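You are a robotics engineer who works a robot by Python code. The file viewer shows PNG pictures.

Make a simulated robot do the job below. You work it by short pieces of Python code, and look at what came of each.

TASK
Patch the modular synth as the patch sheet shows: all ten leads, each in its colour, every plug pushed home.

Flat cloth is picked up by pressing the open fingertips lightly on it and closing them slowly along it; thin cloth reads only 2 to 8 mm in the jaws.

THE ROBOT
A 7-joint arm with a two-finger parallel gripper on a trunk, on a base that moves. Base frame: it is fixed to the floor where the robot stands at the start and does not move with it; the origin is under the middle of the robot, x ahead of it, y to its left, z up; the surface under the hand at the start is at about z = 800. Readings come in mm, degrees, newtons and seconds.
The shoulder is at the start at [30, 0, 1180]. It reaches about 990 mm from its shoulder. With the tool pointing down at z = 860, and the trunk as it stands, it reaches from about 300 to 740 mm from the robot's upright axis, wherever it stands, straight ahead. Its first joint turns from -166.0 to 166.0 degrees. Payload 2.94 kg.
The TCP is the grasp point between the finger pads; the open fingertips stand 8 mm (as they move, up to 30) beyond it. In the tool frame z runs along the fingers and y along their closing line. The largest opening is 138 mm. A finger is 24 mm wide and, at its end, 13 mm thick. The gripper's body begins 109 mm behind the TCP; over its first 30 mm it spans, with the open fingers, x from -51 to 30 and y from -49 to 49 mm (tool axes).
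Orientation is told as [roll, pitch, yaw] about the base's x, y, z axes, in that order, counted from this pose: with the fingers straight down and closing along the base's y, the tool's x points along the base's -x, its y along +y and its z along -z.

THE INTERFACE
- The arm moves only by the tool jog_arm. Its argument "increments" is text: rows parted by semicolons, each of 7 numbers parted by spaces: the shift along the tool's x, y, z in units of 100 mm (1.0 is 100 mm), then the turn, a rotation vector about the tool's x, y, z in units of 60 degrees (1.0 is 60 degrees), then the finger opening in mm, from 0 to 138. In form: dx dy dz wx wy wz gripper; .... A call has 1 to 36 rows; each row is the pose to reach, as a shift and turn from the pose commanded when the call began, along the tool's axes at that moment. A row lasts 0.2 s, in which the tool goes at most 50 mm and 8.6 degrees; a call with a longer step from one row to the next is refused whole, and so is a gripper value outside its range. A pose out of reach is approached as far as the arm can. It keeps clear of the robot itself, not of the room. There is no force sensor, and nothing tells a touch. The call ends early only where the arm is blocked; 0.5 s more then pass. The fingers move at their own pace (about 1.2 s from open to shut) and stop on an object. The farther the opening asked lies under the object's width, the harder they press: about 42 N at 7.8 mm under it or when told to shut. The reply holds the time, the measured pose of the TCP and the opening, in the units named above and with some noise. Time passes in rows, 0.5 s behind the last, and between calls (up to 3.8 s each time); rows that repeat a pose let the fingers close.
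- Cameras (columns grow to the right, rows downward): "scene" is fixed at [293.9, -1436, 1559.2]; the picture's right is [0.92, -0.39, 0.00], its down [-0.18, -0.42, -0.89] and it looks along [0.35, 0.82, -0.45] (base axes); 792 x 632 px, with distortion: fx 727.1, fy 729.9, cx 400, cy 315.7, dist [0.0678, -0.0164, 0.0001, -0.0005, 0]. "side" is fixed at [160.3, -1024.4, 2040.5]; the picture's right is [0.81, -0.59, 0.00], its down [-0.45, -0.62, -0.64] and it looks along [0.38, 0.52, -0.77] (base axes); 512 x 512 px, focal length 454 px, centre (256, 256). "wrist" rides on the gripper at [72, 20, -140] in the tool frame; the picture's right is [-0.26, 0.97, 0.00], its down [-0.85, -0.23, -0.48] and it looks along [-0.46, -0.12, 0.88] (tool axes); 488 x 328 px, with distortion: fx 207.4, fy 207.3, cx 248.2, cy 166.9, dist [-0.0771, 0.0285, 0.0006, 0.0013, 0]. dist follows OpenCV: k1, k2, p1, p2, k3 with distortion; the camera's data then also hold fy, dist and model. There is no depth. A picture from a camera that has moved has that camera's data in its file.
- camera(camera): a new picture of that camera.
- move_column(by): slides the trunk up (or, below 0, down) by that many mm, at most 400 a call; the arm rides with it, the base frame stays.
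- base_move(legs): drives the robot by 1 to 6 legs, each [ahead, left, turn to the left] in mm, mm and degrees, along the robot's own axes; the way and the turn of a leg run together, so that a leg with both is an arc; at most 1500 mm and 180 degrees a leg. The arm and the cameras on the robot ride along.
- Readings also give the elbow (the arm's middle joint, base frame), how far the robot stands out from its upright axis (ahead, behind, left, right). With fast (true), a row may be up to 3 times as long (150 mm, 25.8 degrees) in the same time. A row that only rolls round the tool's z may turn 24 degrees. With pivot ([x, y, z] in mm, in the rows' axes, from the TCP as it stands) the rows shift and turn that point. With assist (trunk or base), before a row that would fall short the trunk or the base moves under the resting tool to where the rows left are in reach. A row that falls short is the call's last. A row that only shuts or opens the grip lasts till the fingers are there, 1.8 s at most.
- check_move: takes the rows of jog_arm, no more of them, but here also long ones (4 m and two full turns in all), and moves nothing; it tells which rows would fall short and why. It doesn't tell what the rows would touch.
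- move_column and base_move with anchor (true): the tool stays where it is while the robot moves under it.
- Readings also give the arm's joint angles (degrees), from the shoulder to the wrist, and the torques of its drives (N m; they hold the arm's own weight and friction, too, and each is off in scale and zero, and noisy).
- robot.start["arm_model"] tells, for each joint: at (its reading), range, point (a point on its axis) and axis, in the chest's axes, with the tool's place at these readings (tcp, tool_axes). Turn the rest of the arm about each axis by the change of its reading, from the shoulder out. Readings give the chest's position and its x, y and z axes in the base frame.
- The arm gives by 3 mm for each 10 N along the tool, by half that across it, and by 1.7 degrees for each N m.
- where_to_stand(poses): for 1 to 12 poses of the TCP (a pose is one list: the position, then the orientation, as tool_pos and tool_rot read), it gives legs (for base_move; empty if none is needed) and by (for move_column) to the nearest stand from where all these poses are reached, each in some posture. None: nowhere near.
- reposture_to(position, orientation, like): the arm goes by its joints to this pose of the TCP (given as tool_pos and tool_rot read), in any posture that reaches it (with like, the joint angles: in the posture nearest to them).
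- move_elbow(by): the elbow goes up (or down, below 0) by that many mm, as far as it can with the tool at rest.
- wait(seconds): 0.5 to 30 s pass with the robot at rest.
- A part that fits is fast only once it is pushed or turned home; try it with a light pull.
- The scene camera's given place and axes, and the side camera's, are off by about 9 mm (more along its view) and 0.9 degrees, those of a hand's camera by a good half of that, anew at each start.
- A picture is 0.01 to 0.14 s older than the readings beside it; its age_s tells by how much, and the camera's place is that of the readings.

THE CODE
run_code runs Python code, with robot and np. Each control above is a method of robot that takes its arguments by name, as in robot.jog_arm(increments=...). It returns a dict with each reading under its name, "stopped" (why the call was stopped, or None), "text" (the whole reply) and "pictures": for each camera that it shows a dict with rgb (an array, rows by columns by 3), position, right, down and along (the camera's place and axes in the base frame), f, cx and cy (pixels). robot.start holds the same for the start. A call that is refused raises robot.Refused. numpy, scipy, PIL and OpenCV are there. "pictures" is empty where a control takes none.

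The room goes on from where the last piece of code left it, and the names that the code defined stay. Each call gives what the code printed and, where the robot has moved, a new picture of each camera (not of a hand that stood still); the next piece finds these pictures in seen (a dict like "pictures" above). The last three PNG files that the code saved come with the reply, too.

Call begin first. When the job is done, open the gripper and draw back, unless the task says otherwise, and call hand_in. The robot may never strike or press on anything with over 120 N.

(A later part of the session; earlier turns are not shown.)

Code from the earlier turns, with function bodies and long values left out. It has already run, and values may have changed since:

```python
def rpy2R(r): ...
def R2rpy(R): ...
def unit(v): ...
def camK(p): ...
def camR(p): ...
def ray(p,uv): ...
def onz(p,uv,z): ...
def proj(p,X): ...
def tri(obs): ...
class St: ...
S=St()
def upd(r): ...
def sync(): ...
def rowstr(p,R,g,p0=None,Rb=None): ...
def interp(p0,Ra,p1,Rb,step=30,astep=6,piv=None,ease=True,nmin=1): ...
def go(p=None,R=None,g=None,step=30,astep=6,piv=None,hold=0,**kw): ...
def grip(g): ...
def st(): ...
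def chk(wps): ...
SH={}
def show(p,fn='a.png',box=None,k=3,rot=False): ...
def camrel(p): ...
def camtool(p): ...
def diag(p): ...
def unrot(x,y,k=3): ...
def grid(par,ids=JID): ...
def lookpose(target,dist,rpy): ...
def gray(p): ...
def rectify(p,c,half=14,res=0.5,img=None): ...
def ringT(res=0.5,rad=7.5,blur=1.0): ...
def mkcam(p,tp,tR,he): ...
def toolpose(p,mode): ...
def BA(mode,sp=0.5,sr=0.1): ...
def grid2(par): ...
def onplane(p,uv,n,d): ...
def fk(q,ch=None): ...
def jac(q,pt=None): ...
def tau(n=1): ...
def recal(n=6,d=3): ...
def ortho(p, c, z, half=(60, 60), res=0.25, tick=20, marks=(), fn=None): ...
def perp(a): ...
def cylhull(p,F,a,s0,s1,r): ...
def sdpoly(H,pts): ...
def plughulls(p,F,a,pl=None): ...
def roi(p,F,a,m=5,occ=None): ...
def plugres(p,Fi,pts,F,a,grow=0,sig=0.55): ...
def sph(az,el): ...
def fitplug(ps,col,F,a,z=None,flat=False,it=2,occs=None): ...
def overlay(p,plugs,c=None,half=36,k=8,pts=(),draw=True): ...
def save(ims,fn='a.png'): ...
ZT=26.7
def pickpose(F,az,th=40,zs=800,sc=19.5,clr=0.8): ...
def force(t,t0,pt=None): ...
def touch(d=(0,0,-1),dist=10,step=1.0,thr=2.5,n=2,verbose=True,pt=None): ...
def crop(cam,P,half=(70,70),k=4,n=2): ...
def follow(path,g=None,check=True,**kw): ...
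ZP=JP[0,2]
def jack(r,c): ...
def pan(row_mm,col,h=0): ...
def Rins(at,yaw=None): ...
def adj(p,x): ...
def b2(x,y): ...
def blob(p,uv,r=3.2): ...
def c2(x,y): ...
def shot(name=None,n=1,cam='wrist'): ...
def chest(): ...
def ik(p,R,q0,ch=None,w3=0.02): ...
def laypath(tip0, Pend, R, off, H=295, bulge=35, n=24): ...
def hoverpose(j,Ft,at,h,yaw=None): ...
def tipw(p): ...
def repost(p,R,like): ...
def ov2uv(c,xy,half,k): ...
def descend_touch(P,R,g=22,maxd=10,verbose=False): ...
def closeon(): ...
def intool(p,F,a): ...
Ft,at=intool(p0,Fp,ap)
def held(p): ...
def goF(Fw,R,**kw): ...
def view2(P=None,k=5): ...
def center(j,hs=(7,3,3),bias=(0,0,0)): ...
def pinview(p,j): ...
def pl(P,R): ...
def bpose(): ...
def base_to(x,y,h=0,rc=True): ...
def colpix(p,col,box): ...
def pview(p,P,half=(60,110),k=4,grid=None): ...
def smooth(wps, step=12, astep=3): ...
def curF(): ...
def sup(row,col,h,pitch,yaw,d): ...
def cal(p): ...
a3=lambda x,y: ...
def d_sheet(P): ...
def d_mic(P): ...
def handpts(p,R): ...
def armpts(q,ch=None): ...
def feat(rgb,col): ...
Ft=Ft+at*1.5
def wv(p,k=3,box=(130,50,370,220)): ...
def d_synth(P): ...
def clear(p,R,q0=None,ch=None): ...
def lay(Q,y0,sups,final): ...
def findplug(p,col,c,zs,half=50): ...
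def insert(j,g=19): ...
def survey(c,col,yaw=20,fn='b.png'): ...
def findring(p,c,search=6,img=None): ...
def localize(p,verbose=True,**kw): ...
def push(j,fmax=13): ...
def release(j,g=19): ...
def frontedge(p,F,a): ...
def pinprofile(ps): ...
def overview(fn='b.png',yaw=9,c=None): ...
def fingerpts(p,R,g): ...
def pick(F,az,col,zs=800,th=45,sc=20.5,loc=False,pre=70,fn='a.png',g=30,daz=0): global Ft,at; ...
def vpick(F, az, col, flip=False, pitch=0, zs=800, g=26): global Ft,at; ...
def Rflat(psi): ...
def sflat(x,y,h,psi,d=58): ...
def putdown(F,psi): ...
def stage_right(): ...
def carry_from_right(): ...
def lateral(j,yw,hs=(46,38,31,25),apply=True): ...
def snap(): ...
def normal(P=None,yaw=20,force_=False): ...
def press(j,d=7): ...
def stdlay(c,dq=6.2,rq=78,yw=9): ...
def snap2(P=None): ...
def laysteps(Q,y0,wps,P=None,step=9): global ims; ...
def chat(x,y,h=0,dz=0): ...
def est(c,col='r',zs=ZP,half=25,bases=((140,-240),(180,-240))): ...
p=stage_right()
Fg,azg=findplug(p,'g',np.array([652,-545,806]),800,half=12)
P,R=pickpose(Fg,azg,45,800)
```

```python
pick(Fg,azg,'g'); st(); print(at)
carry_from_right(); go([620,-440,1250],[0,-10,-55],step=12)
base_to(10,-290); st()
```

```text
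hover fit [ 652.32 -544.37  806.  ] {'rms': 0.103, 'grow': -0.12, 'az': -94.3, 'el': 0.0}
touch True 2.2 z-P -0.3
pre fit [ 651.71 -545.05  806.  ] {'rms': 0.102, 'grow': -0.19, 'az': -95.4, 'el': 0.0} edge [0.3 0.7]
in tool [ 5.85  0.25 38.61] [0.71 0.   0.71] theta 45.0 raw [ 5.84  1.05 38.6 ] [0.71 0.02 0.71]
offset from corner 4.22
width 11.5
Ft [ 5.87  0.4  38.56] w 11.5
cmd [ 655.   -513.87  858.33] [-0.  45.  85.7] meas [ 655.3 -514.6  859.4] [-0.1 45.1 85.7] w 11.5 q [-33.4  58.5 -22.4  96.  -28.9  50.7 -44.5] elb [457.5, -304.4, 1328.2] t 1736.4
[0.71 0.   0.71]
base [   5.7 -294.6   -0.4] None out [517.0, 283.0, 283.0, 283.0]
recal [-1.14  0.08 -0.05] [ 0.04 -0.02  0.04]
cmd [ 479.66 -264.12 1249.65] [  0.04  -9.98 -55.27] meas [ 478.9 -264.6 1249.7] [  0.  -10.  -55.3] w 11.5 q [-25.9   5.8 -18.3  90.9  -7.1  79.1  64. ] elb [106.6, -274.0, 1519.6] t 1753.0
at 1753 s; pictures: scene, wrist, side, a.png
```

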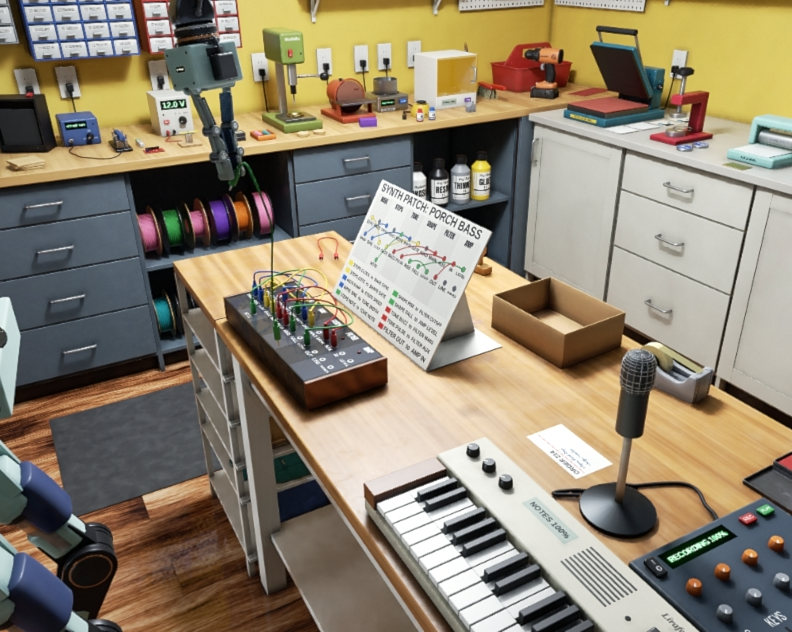

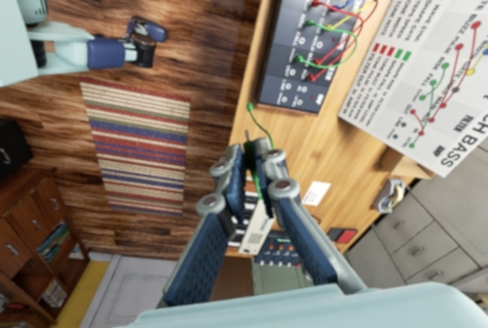

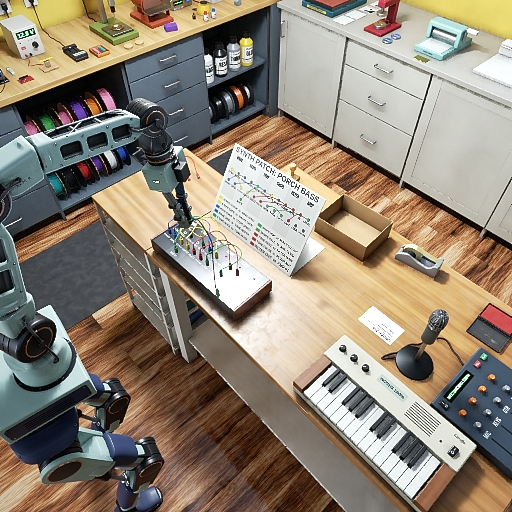

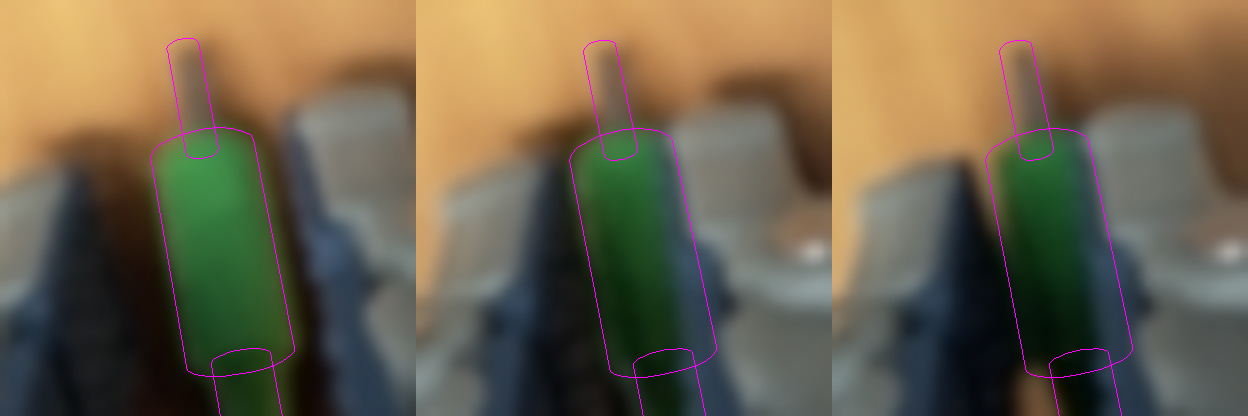

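```python
q,e=ik(S.p,S.R,[0,5,5,91,-8,79,60]); print(q,e)
repost(S.p.copy(),R2rpy(S.R),q); upd(robot.wait(seconds=3))
j=jack(1,7)
laysteps(pan(80,11.3),-55,[sup(42,10.5,232,-12,-55,52),sup(25,9.5,180,-25,-42,45),sup(30,8.3,125,-38,-22,35),(pan(60,7.05,88),Rins(at,-2)),(pan(56,7,60),Rins(at,0)),(j+[0,0,30],Rins(at,0))],P=pan(25,9.6,60))
```

```text
[-9.26  5.69  0.   90.87 -9.15 79.21 65.88] 9.48925944369303e-14
cmd [ 479.66 -264.12 1249.65] [  0.04  -9.98 -55.27] meas [ 478.4 -264.4 1249.4] [  0.  -10.  -55.3] w 11.5 q [-15.8   5.5  -7.1  91.   -8.3  79.2  65.1] elb [104.5, -277.7, 1525.9] t 1758.1
cmd [ 568.41 -176.88  918.74] [  0.   -44.95  -0.  ] meas [ 569.5 -176.8  917.9] [  0.1 -44.9   0. ] w 11.5 q [ -10.3   35.9    9.6  129.8 -148.8   33.7  162.3] elb [270.0, -245.6, 1440.2] t 1781.8
at 1782 s; pictures: scene, wrist, side, a.png, b.png
```

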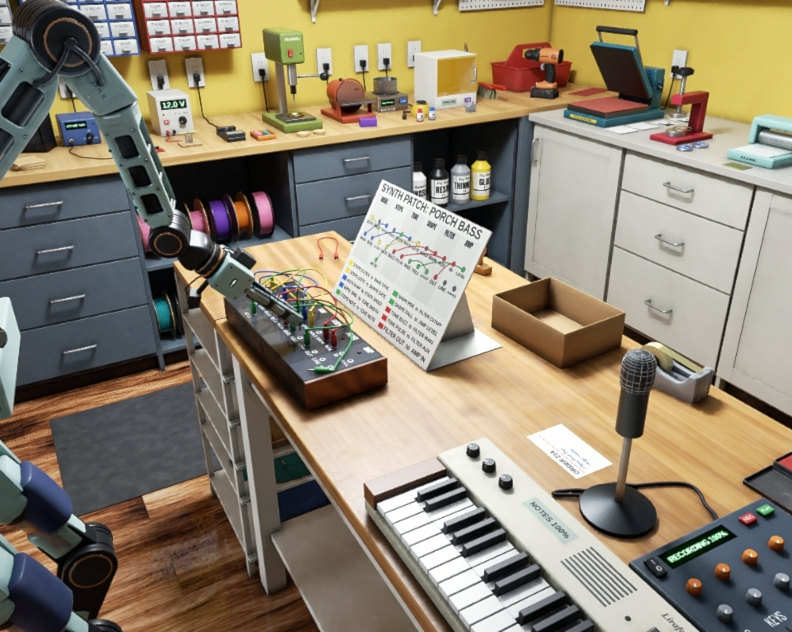

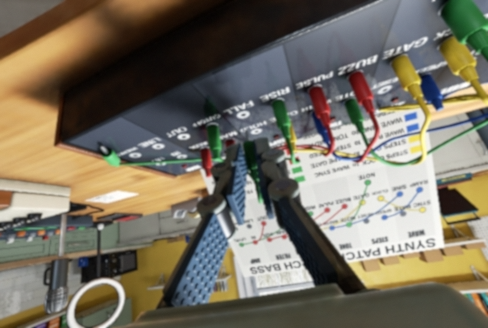

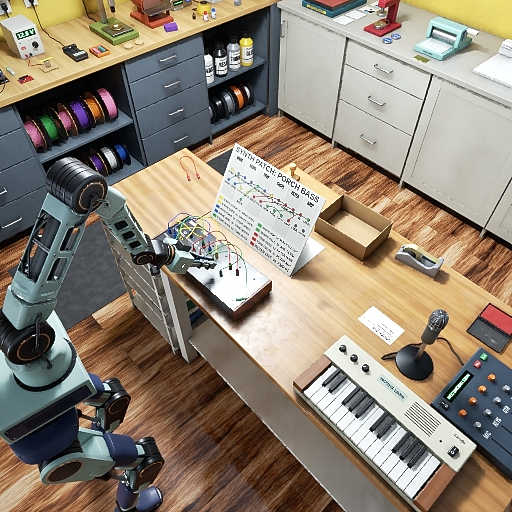

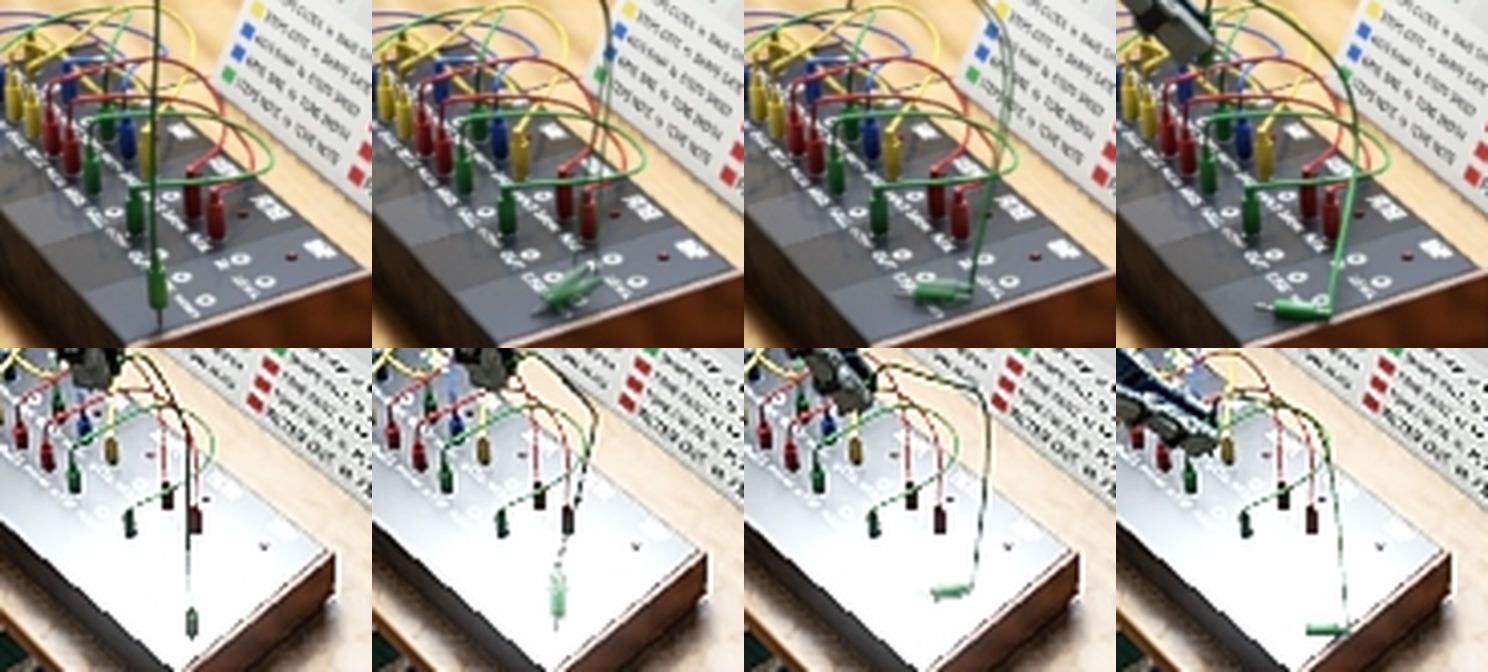

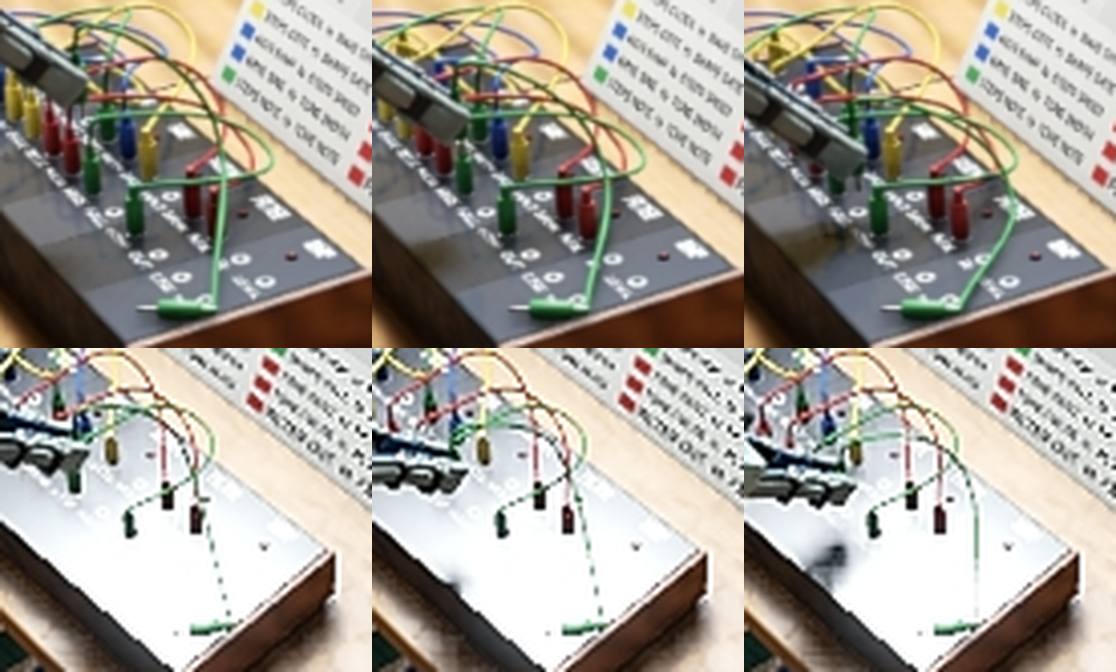

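```python
Ff,azf,im1=est(pan(68,11.2),'g',bases=((140,-300),(180,-300)))
print(pan(50,11.7),pan(50,12))
psc=shot(None,6,'scene')
save([im1,crop('scene',pan(55,11.5,0),(40,28),12)],'a.png')
R=Rins(at,0); print(chk([(j+[0,0,-8]-R@Ft,R)]))
```

```text
found 83 [ 580.59 -320.5   863.31] {'rms': 0.131, 'grow': -0.56, 'az': 152.9, 'el': 0.0}
45 140 -300 {'q': [12.0, 65.0, 0.0, 68.0, 11.0, 91.0, 11.0], 'e': 0.0, 'sheet': 125, 'synth': 42, 'mic': 287, 'zmin': 898}
45 180 -300 {'q': [13.0, 59.0, -0.0, 80.0, 10.0, 85.0, 10.0], 'e': 0.0, 'sheet': 125, 'synth': 42, 'mic': 287, 'zmin': 898}
50 140 -300 {'q': [11.0, 60.0, -0.0, 75.0, 10.0, 84.0, 11.0], 'e': 0.0, 'sheet': 137, 'synth': 46, 'mic': 303, 'zmin': 902}
50 180 -300 {'q': [12.0, 55.0, -0.0, 86.0, 10.0, 78.0, 10.0], 'e': 0.0, 'sheet': 137, 'synth': 46, 'mic': 303, 'zmin': 902}
[ 608.7  -335.55  857.31] [ 610.3  -345.63  857.31]
every row is in reach
at 1782 s; pictures: scene, wrist, side, a.png
```

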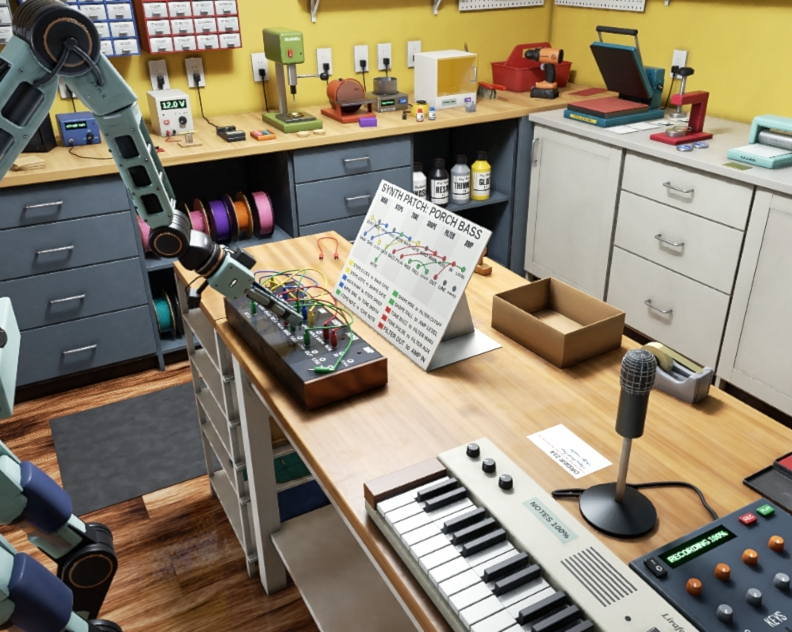

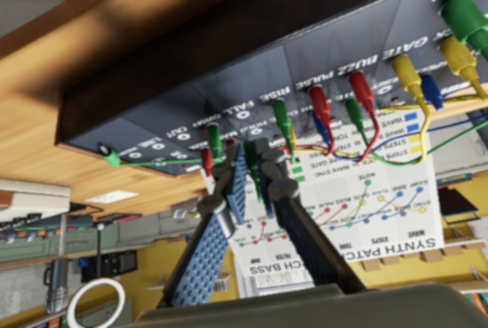

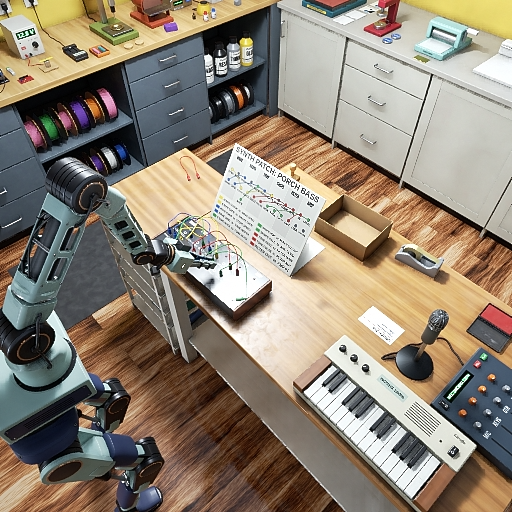

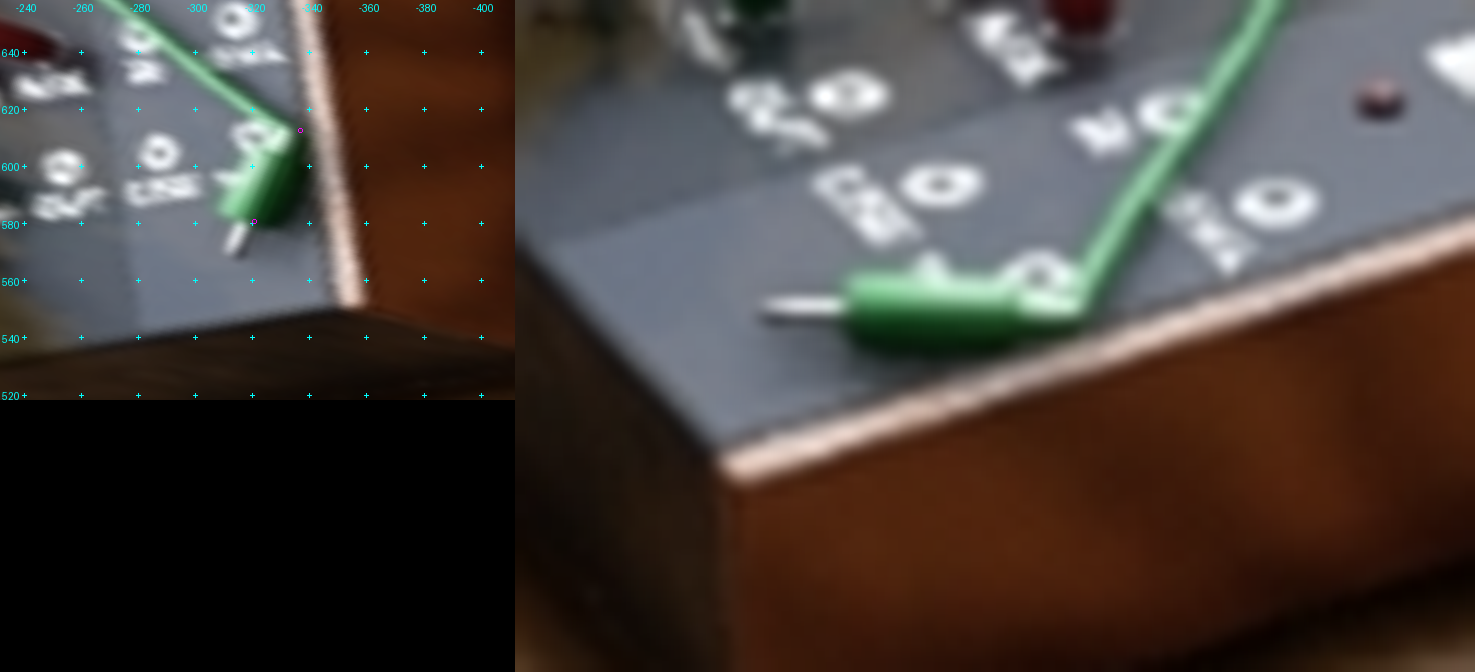

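```python
im=lateral(j,2,hs=(37,33,29,25))
ok=insert(j,g=18)
save(view2(pan(30,9,40))+[im],'b.png')
```

```text
pin lateral [(-0.08, 41), (0.44, 44), (0.55, 70)]
loc 4 rings [-0.19 -0.67  0.04 -0.06  0.   -0.06] rms px 0.02
tip-j [-0.62 -0.04  2.8 ] axis [-0. -0. -1.]
depth/force -0.7/1 0.9/0 1.8/0 3.0/2 4.7/3 6.1/2 6.8/3 7.5/4 8.4/6 10.4/6 11.9/6 13.0/6 13.1/9 13.1/12 13.2/14
home [  0.16  -0.12 -13.16] [ 0.   -0.14 13.82] w 11.5
cmd [ 544.59 -178.13  986.71] [  0. -28.   2.] meas [ 545.  -179.   986.8] [  0.1 -28.    2. ] w 17.6 q [  1.6  22.6  20.3 122.7 -59.6  16.1  68.5] elb [207.2, -285.9, 1487.0] t 1807.9
at 1808 s; pictures: scene, wrist, side, a.png, b.png
```

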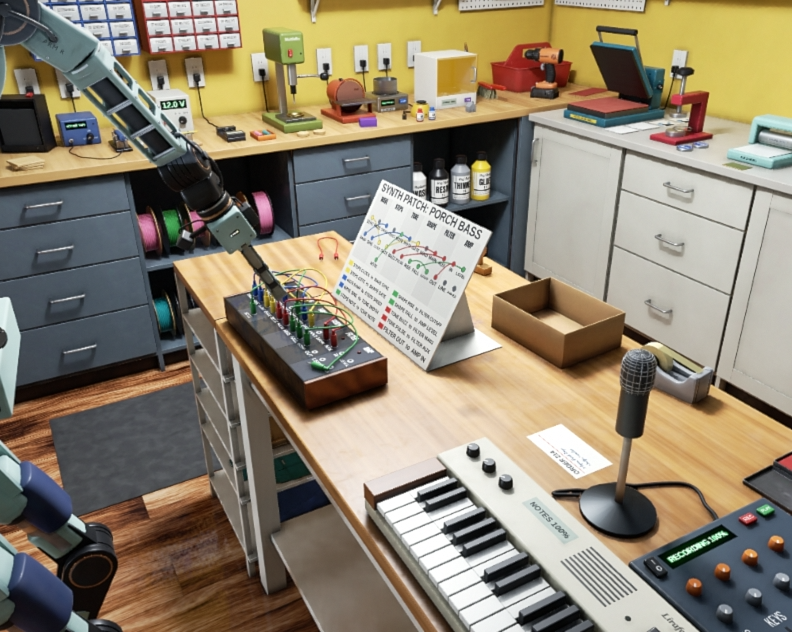

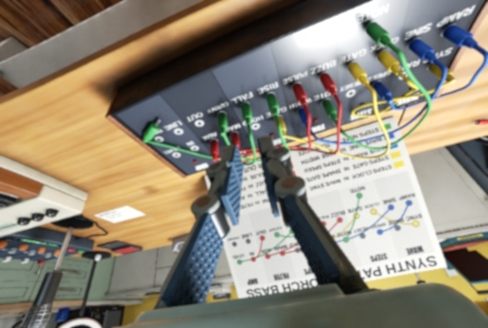

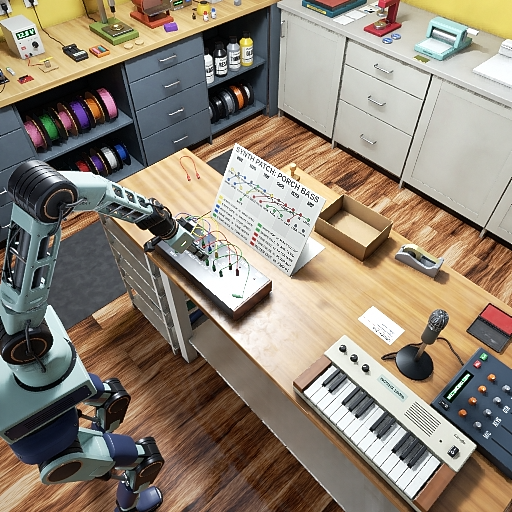

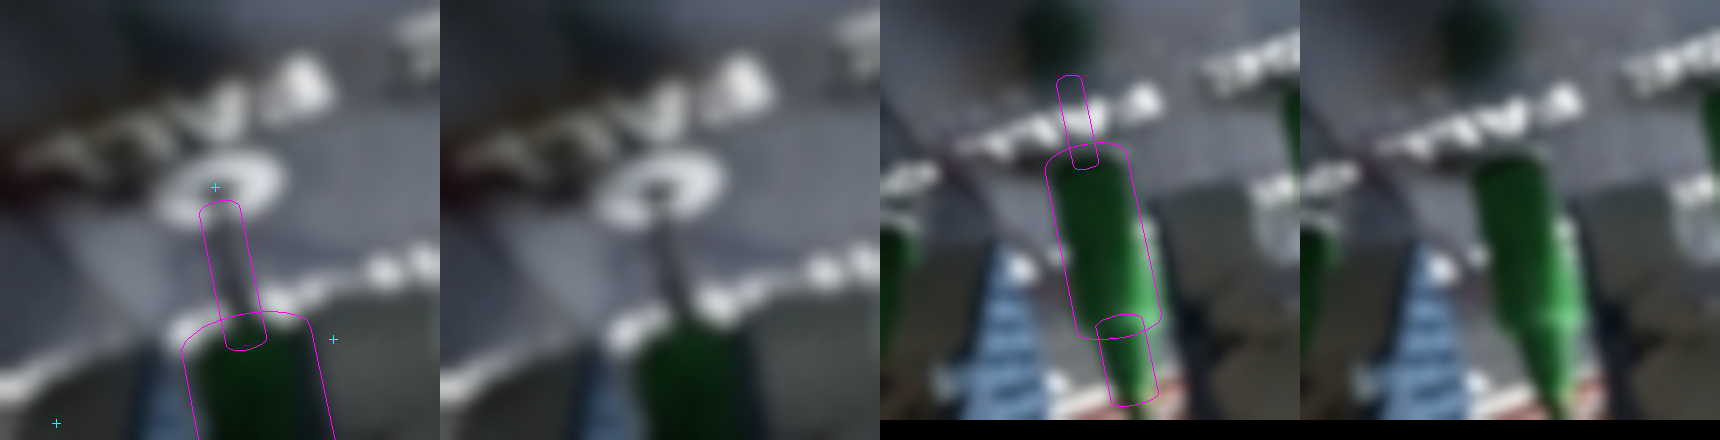

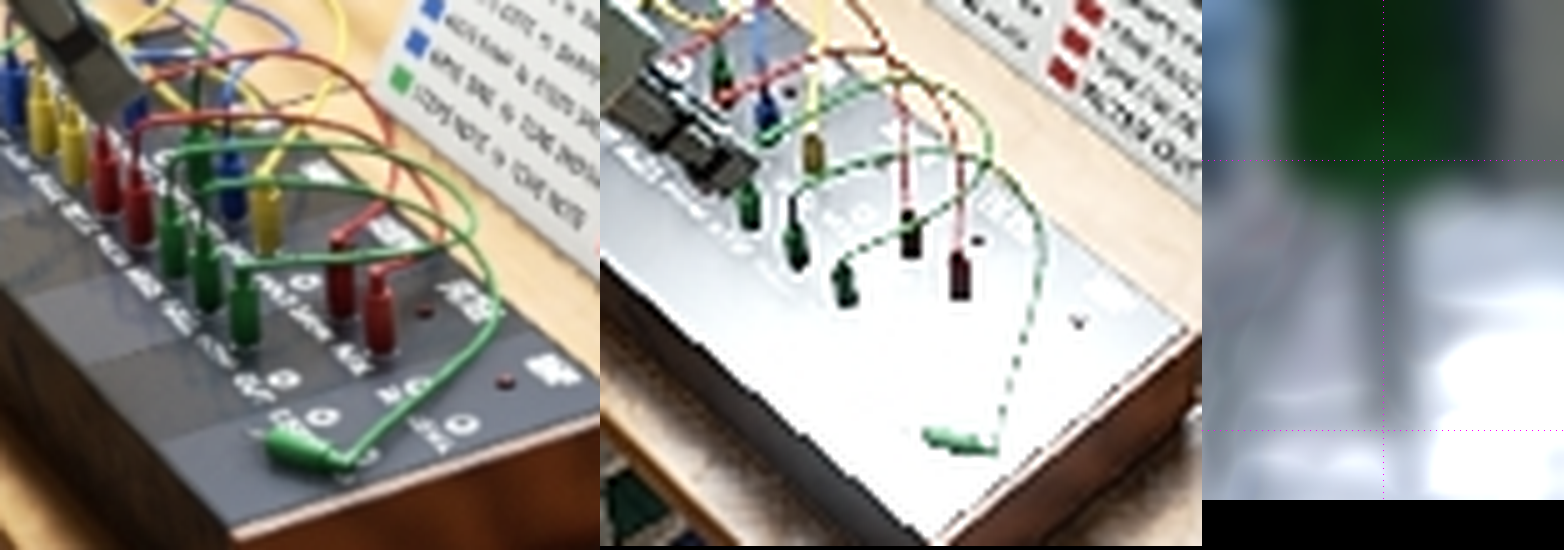

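```python
normal([520,-290,1130],yaw=0); base_to(120,-280)
Ff,azf=survey(pan(60,10.6),'g',yaw=-35); st()
pa=SH['f1']; psc=shot(None,6,'scene')
save([pview(pa,Ff,(60,60),6),pview(psc,Ff+[15,0,15],(45,45),8)],'a.png')
```

```text
base [ 123.2 -282.6    0.4] None out [564.0, 283.0, 283.0, 283.0]
recal [-1.47  0.84  0.95] [-0.03  0.04 -0.01]
loc 4 rings [-0.24 -0.55  0.28 -0.01  0.01 -0.03] rms px 0.06
found 148 [ 604.78 -325.    863.31] {'rms': 0.264, 'grow': 0.86, 'az': -46.0, 'el': 0.0}
{'q': [-40.0, 42.0, -21.0, 136.0, -110.0, 31.0, 1.0], 'e': 0.0, 'sheet': 244, 'synth': 41, 'mic': 561, 'zmin': 898}
cmd [ 627.95 -305.19  975.  ] [  0.   0. -35.] meas [ 627.  -305.2  975.6] [ -0.3   0.1 -35.1] w 100.3 q [ 27.1  31.8  29.9 105.7 -21.   48.   48.8] elb [351.9, -358.7, 1457.0] t 1820.3
at 1820 s; pictures: scene, wrist, side, b.png, a.png
```

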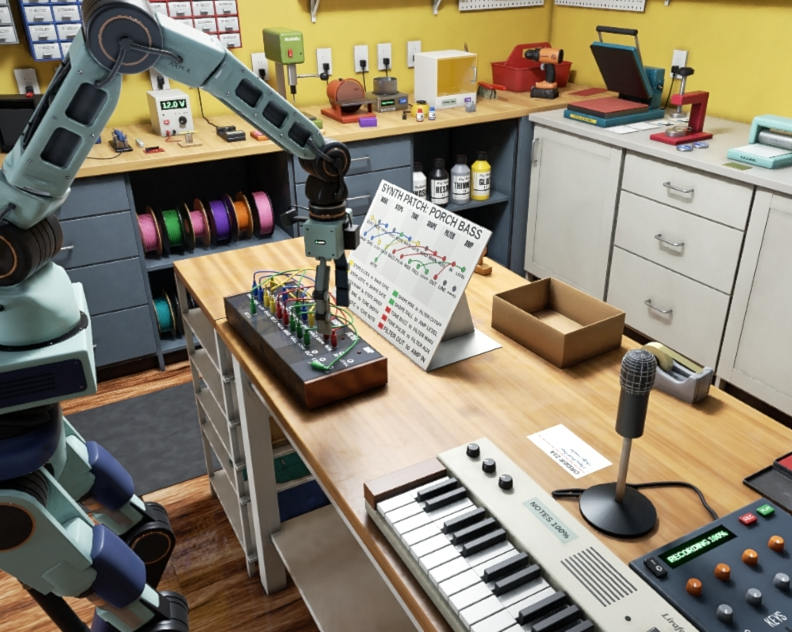

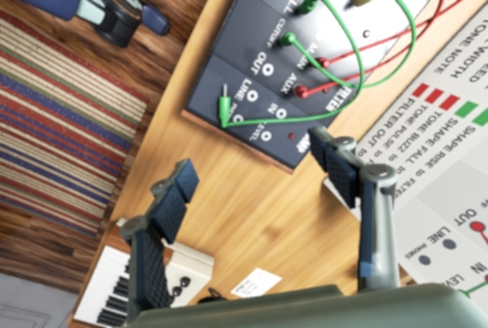

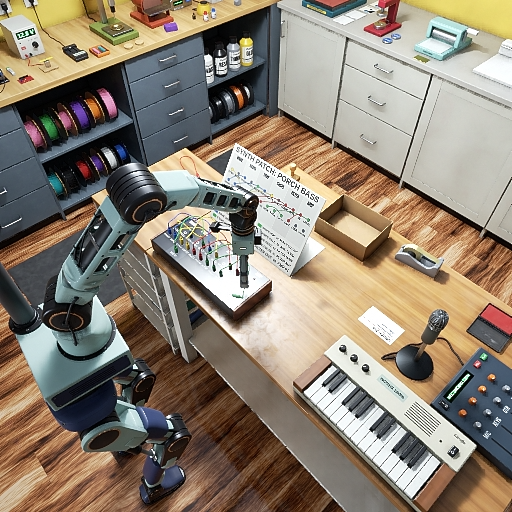

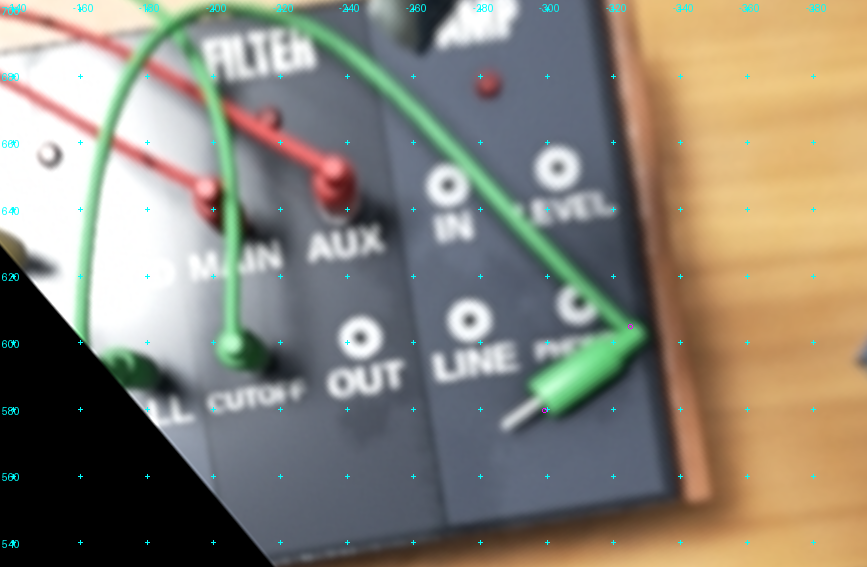

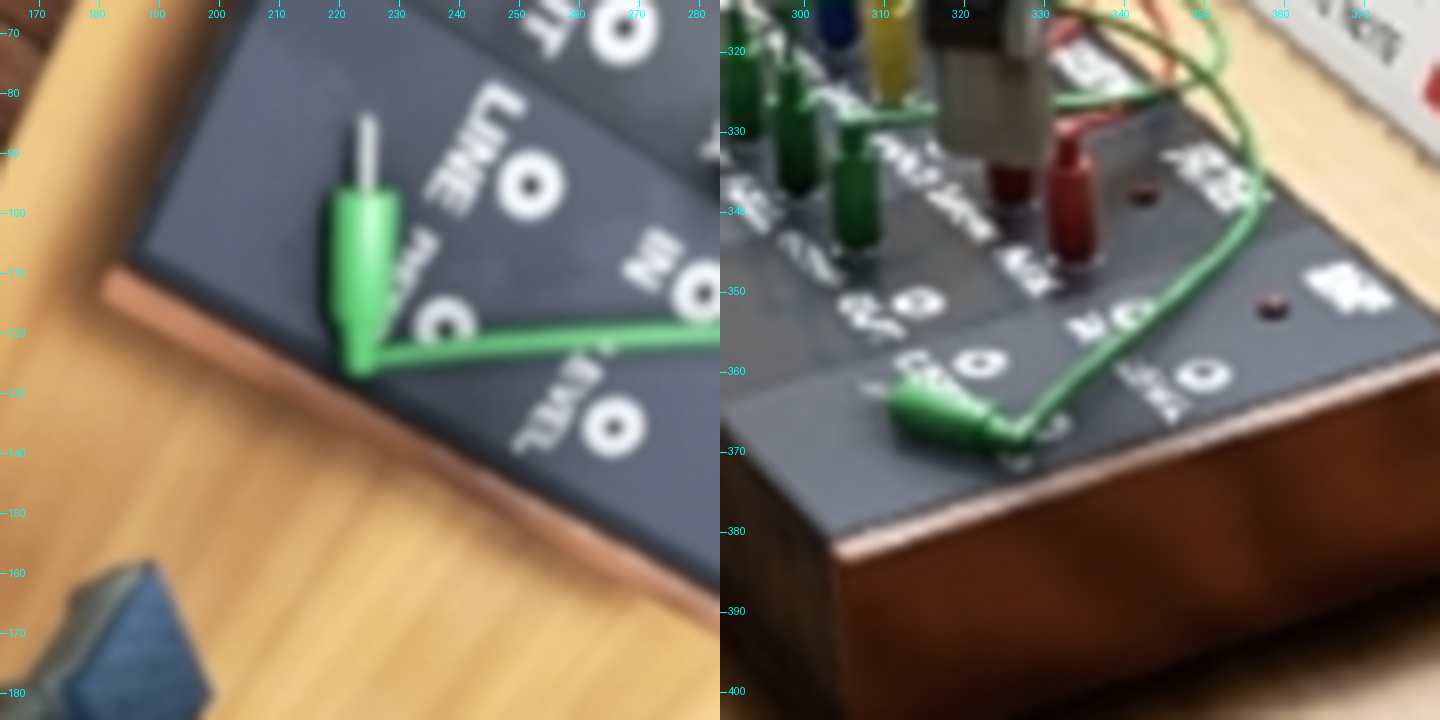

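```python
Ff,af,inf=fitplug([pa],'g',np.array([583,-297,ZP+6]),sph(127,0),z=ZP+6,flat=True); azf=inf['az']; print(Ff,inf)
P,R=pickpose(Ff,azf,47,ZP,20.5); print(clear(P,R,[20,60,0,70,20,80,30]))
go([Ff[0]+15,Ff[1]-15,990],[0,15,-50],g=24)
t=chk([(P+[0,0,55],R),(P,R)]); print(t)
pick(Ff,azf,'g',zs=ZP,loc=True,pre=55,g=24,th=47,sc=20.5); st()
save(view2(pan(30,10,40)),'b.png')
```

```text
[ 583.34 -298.72  863.31] {'rms': 0.22, 'grow': 0.93, 'az': 126.6, 'el': 0.0}
{'q': [20.0, 60.0, 0.0, 77.0, 23.0, 81.0, 23.0], 'e': 0.0, 'sheet': 163, 'synth': 44, 'mic': 272, 'zmin': 900}
every row is in reach
hover fit [ 582.38 -298.06  863.31] {'rms': 0.174, 'grow': 0.56, 'az': 126.3, 'el': 0.0}
touch True 3.0 z-P 0.9
pre fit [ 582.27 -297.63  863.31] {'rms': 0.198, 'grow': 1.15, 'az': 127.1, 'el': 0.0} edge [1.3 1.1]
in tool [ 5.26  0.25 38.11] [0.73 0.   0.68] theta 46.8 raw [ 5.25 -0.18 38.11] [ 0.73 -0.01  0.68]
offset from corner 3.5
width 11.9
Ft [ 5.45  0.4  37.62] w 11.9
cmd [ 600.69 -321.29  917.22] [  0.   43.  -53.7] meas [ 600.4 -322.4  917.5] [ -0.   43.2 -53.4] w 11.9 q [37.9 60.8 30.4 78.3  0.1 80.1 40.3] elb [422.4, -463.6, 1317.7] t 1834.9
at 1835 s; pictures: scene, wrist, side, a.png, b.png
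```

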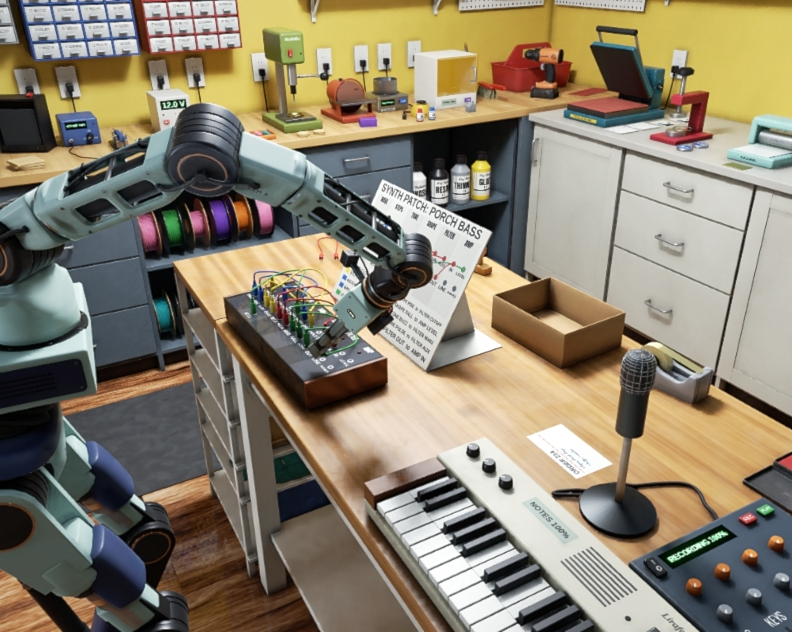

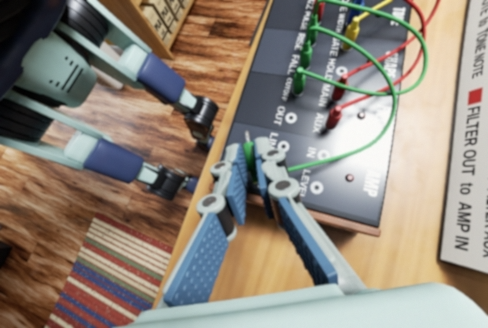

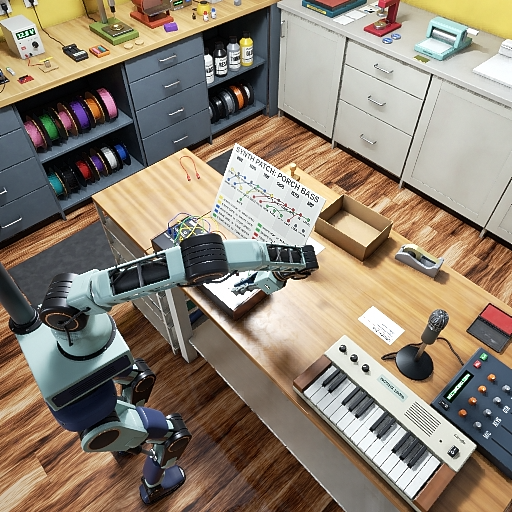

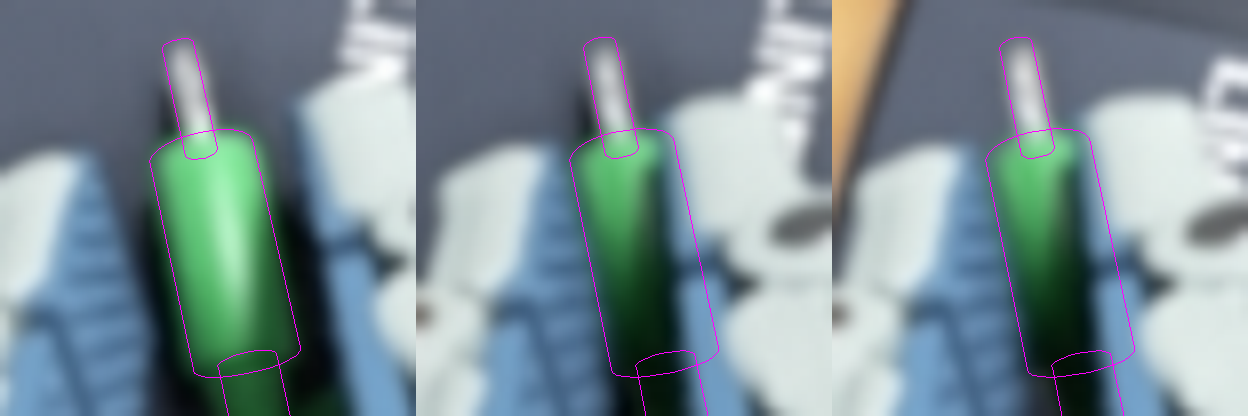

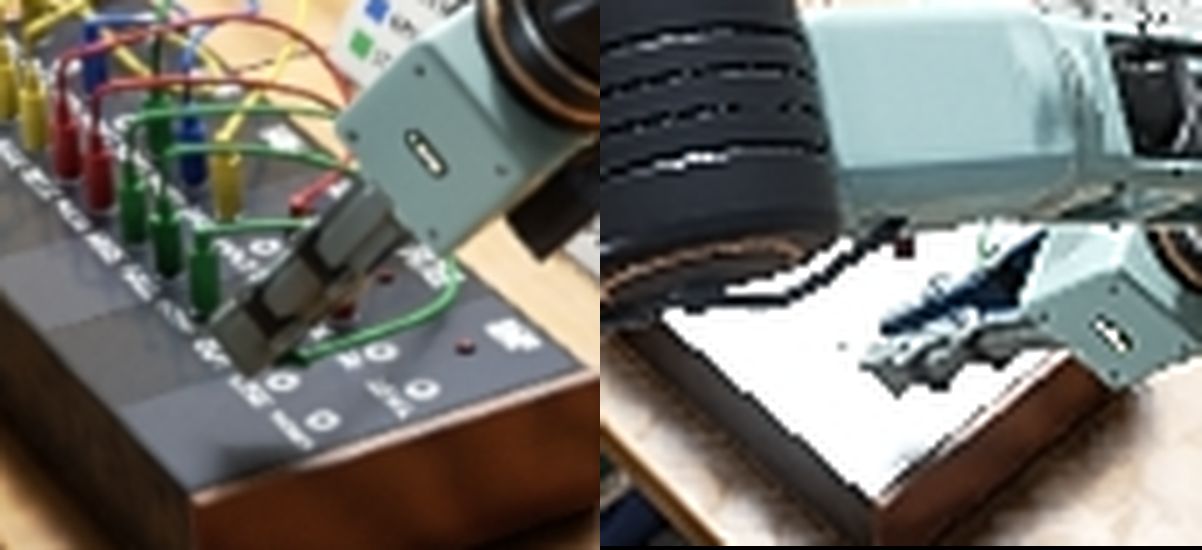

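```python
j=jack(0,11); yw=25
follow(smooth([(pan(45,10.8,60),[0,25,-20]),(pan(20,11,65),[0,-10,15]),(j+[0,0,55],Rins(at,yw))],step=9))
im=lateral(j,yw); st()
save(view2(pan(10,9.5,40))+[im],'b.png')
R=Rins(at,yw); print(chk([(j+[0,0,-8]-R@Ft,R)]))
```

```text
pin lateral [(0.14, 103), (0.15, 81), (-0.1, 50)]
applied 0.06
cmd [ 633.03 -314.58  912.03] [  0.  -46.8  25. ] meas [ 632.7 -314.7  912.4] [ -0.1 -46.8  25.1] w 11.9 q [ 51.2  41.2  31.  135.6 -41.6 -27.1 -13.7] elb [328.1, -467.4, 1417.4] t 1847.4
every row is in reach
at 1847 s; pictures: scene, wrist, side, b.png
```

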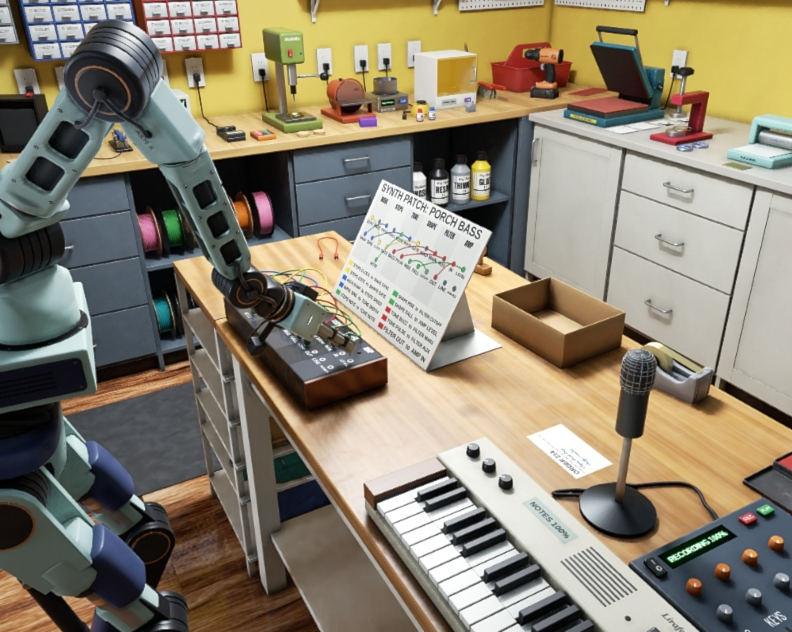

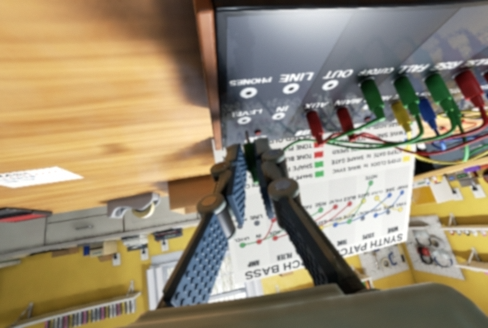

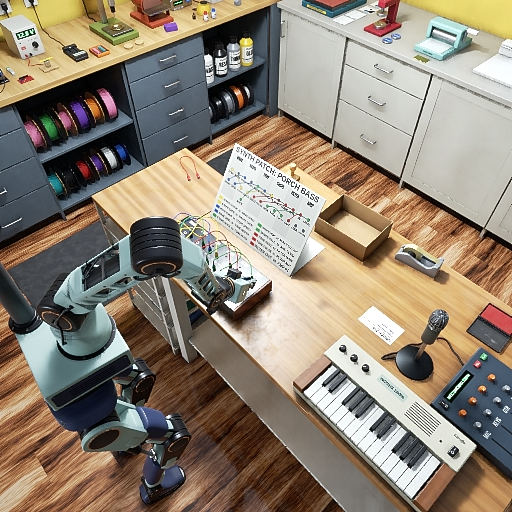

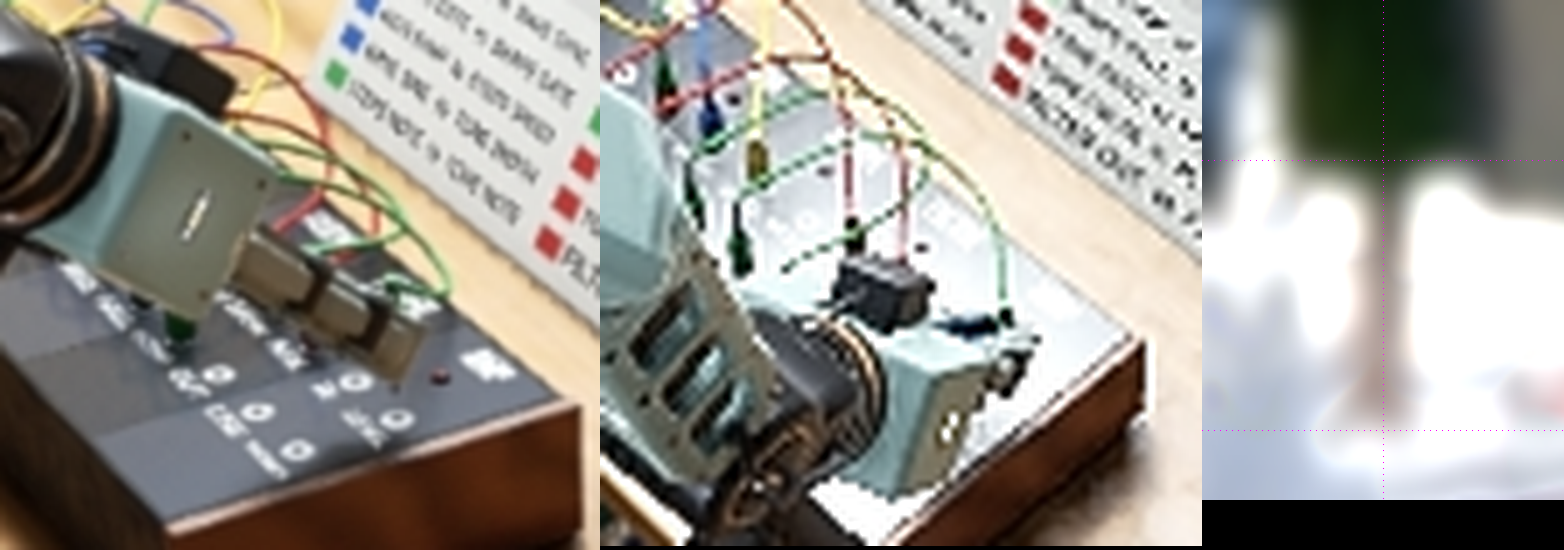

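```python
ok=insert(j,g=19)
if ok:
    normal([560,-280,1130],yaw=0); p=overview(c=pan(20,8))
save(view2(pan(10,9.5,40)),'c.png')
```

```text
loc 4 rings [-0.63 -1.01  0.36  0.01  0.02  0.01] rms px 0.05
tip-j [0.29 0.96 3.69] axis [-0. -0. -1.]
depth/force -1.6/1 -0.2/-0 0.7/3 2.3/-0 3.2/2 4.0/3 6.0/1 7.7/3 8.3/4 8.9/5 9.6/8 11.7/6 13.4/5 13.8/7 13.8/11 13.7/14
home [  0.14  -0.15 -13.69] [-0.42 -3.18 13.69] w 11.9
cmd [ 612.19 -322.99  983.47] [ -0. -28.  25.] meas [ 612.2 -322.9  983.3] [  0.1 -28.   24.8] w 19.2 q [ 71.1  33.8  64.2 130.  -48.1  15.9   2.9] elb [253.0, -465.2, 1457.1] t 1869.9
cmd [ 560. -280. 1130.] [ 0.  0. 20.] meas [ 559.6 -280.4 1130.4] [ 0.   0.2 20.1] w 19.2 q [  1.3   7.    0.6 108.4  -0.2  64.7 -20.3] elb [230.6, -276.1, 1523.8] t 1875.4
at 1878 s; pictures: scene, wrist, side, a.png, b.png, c.png
```

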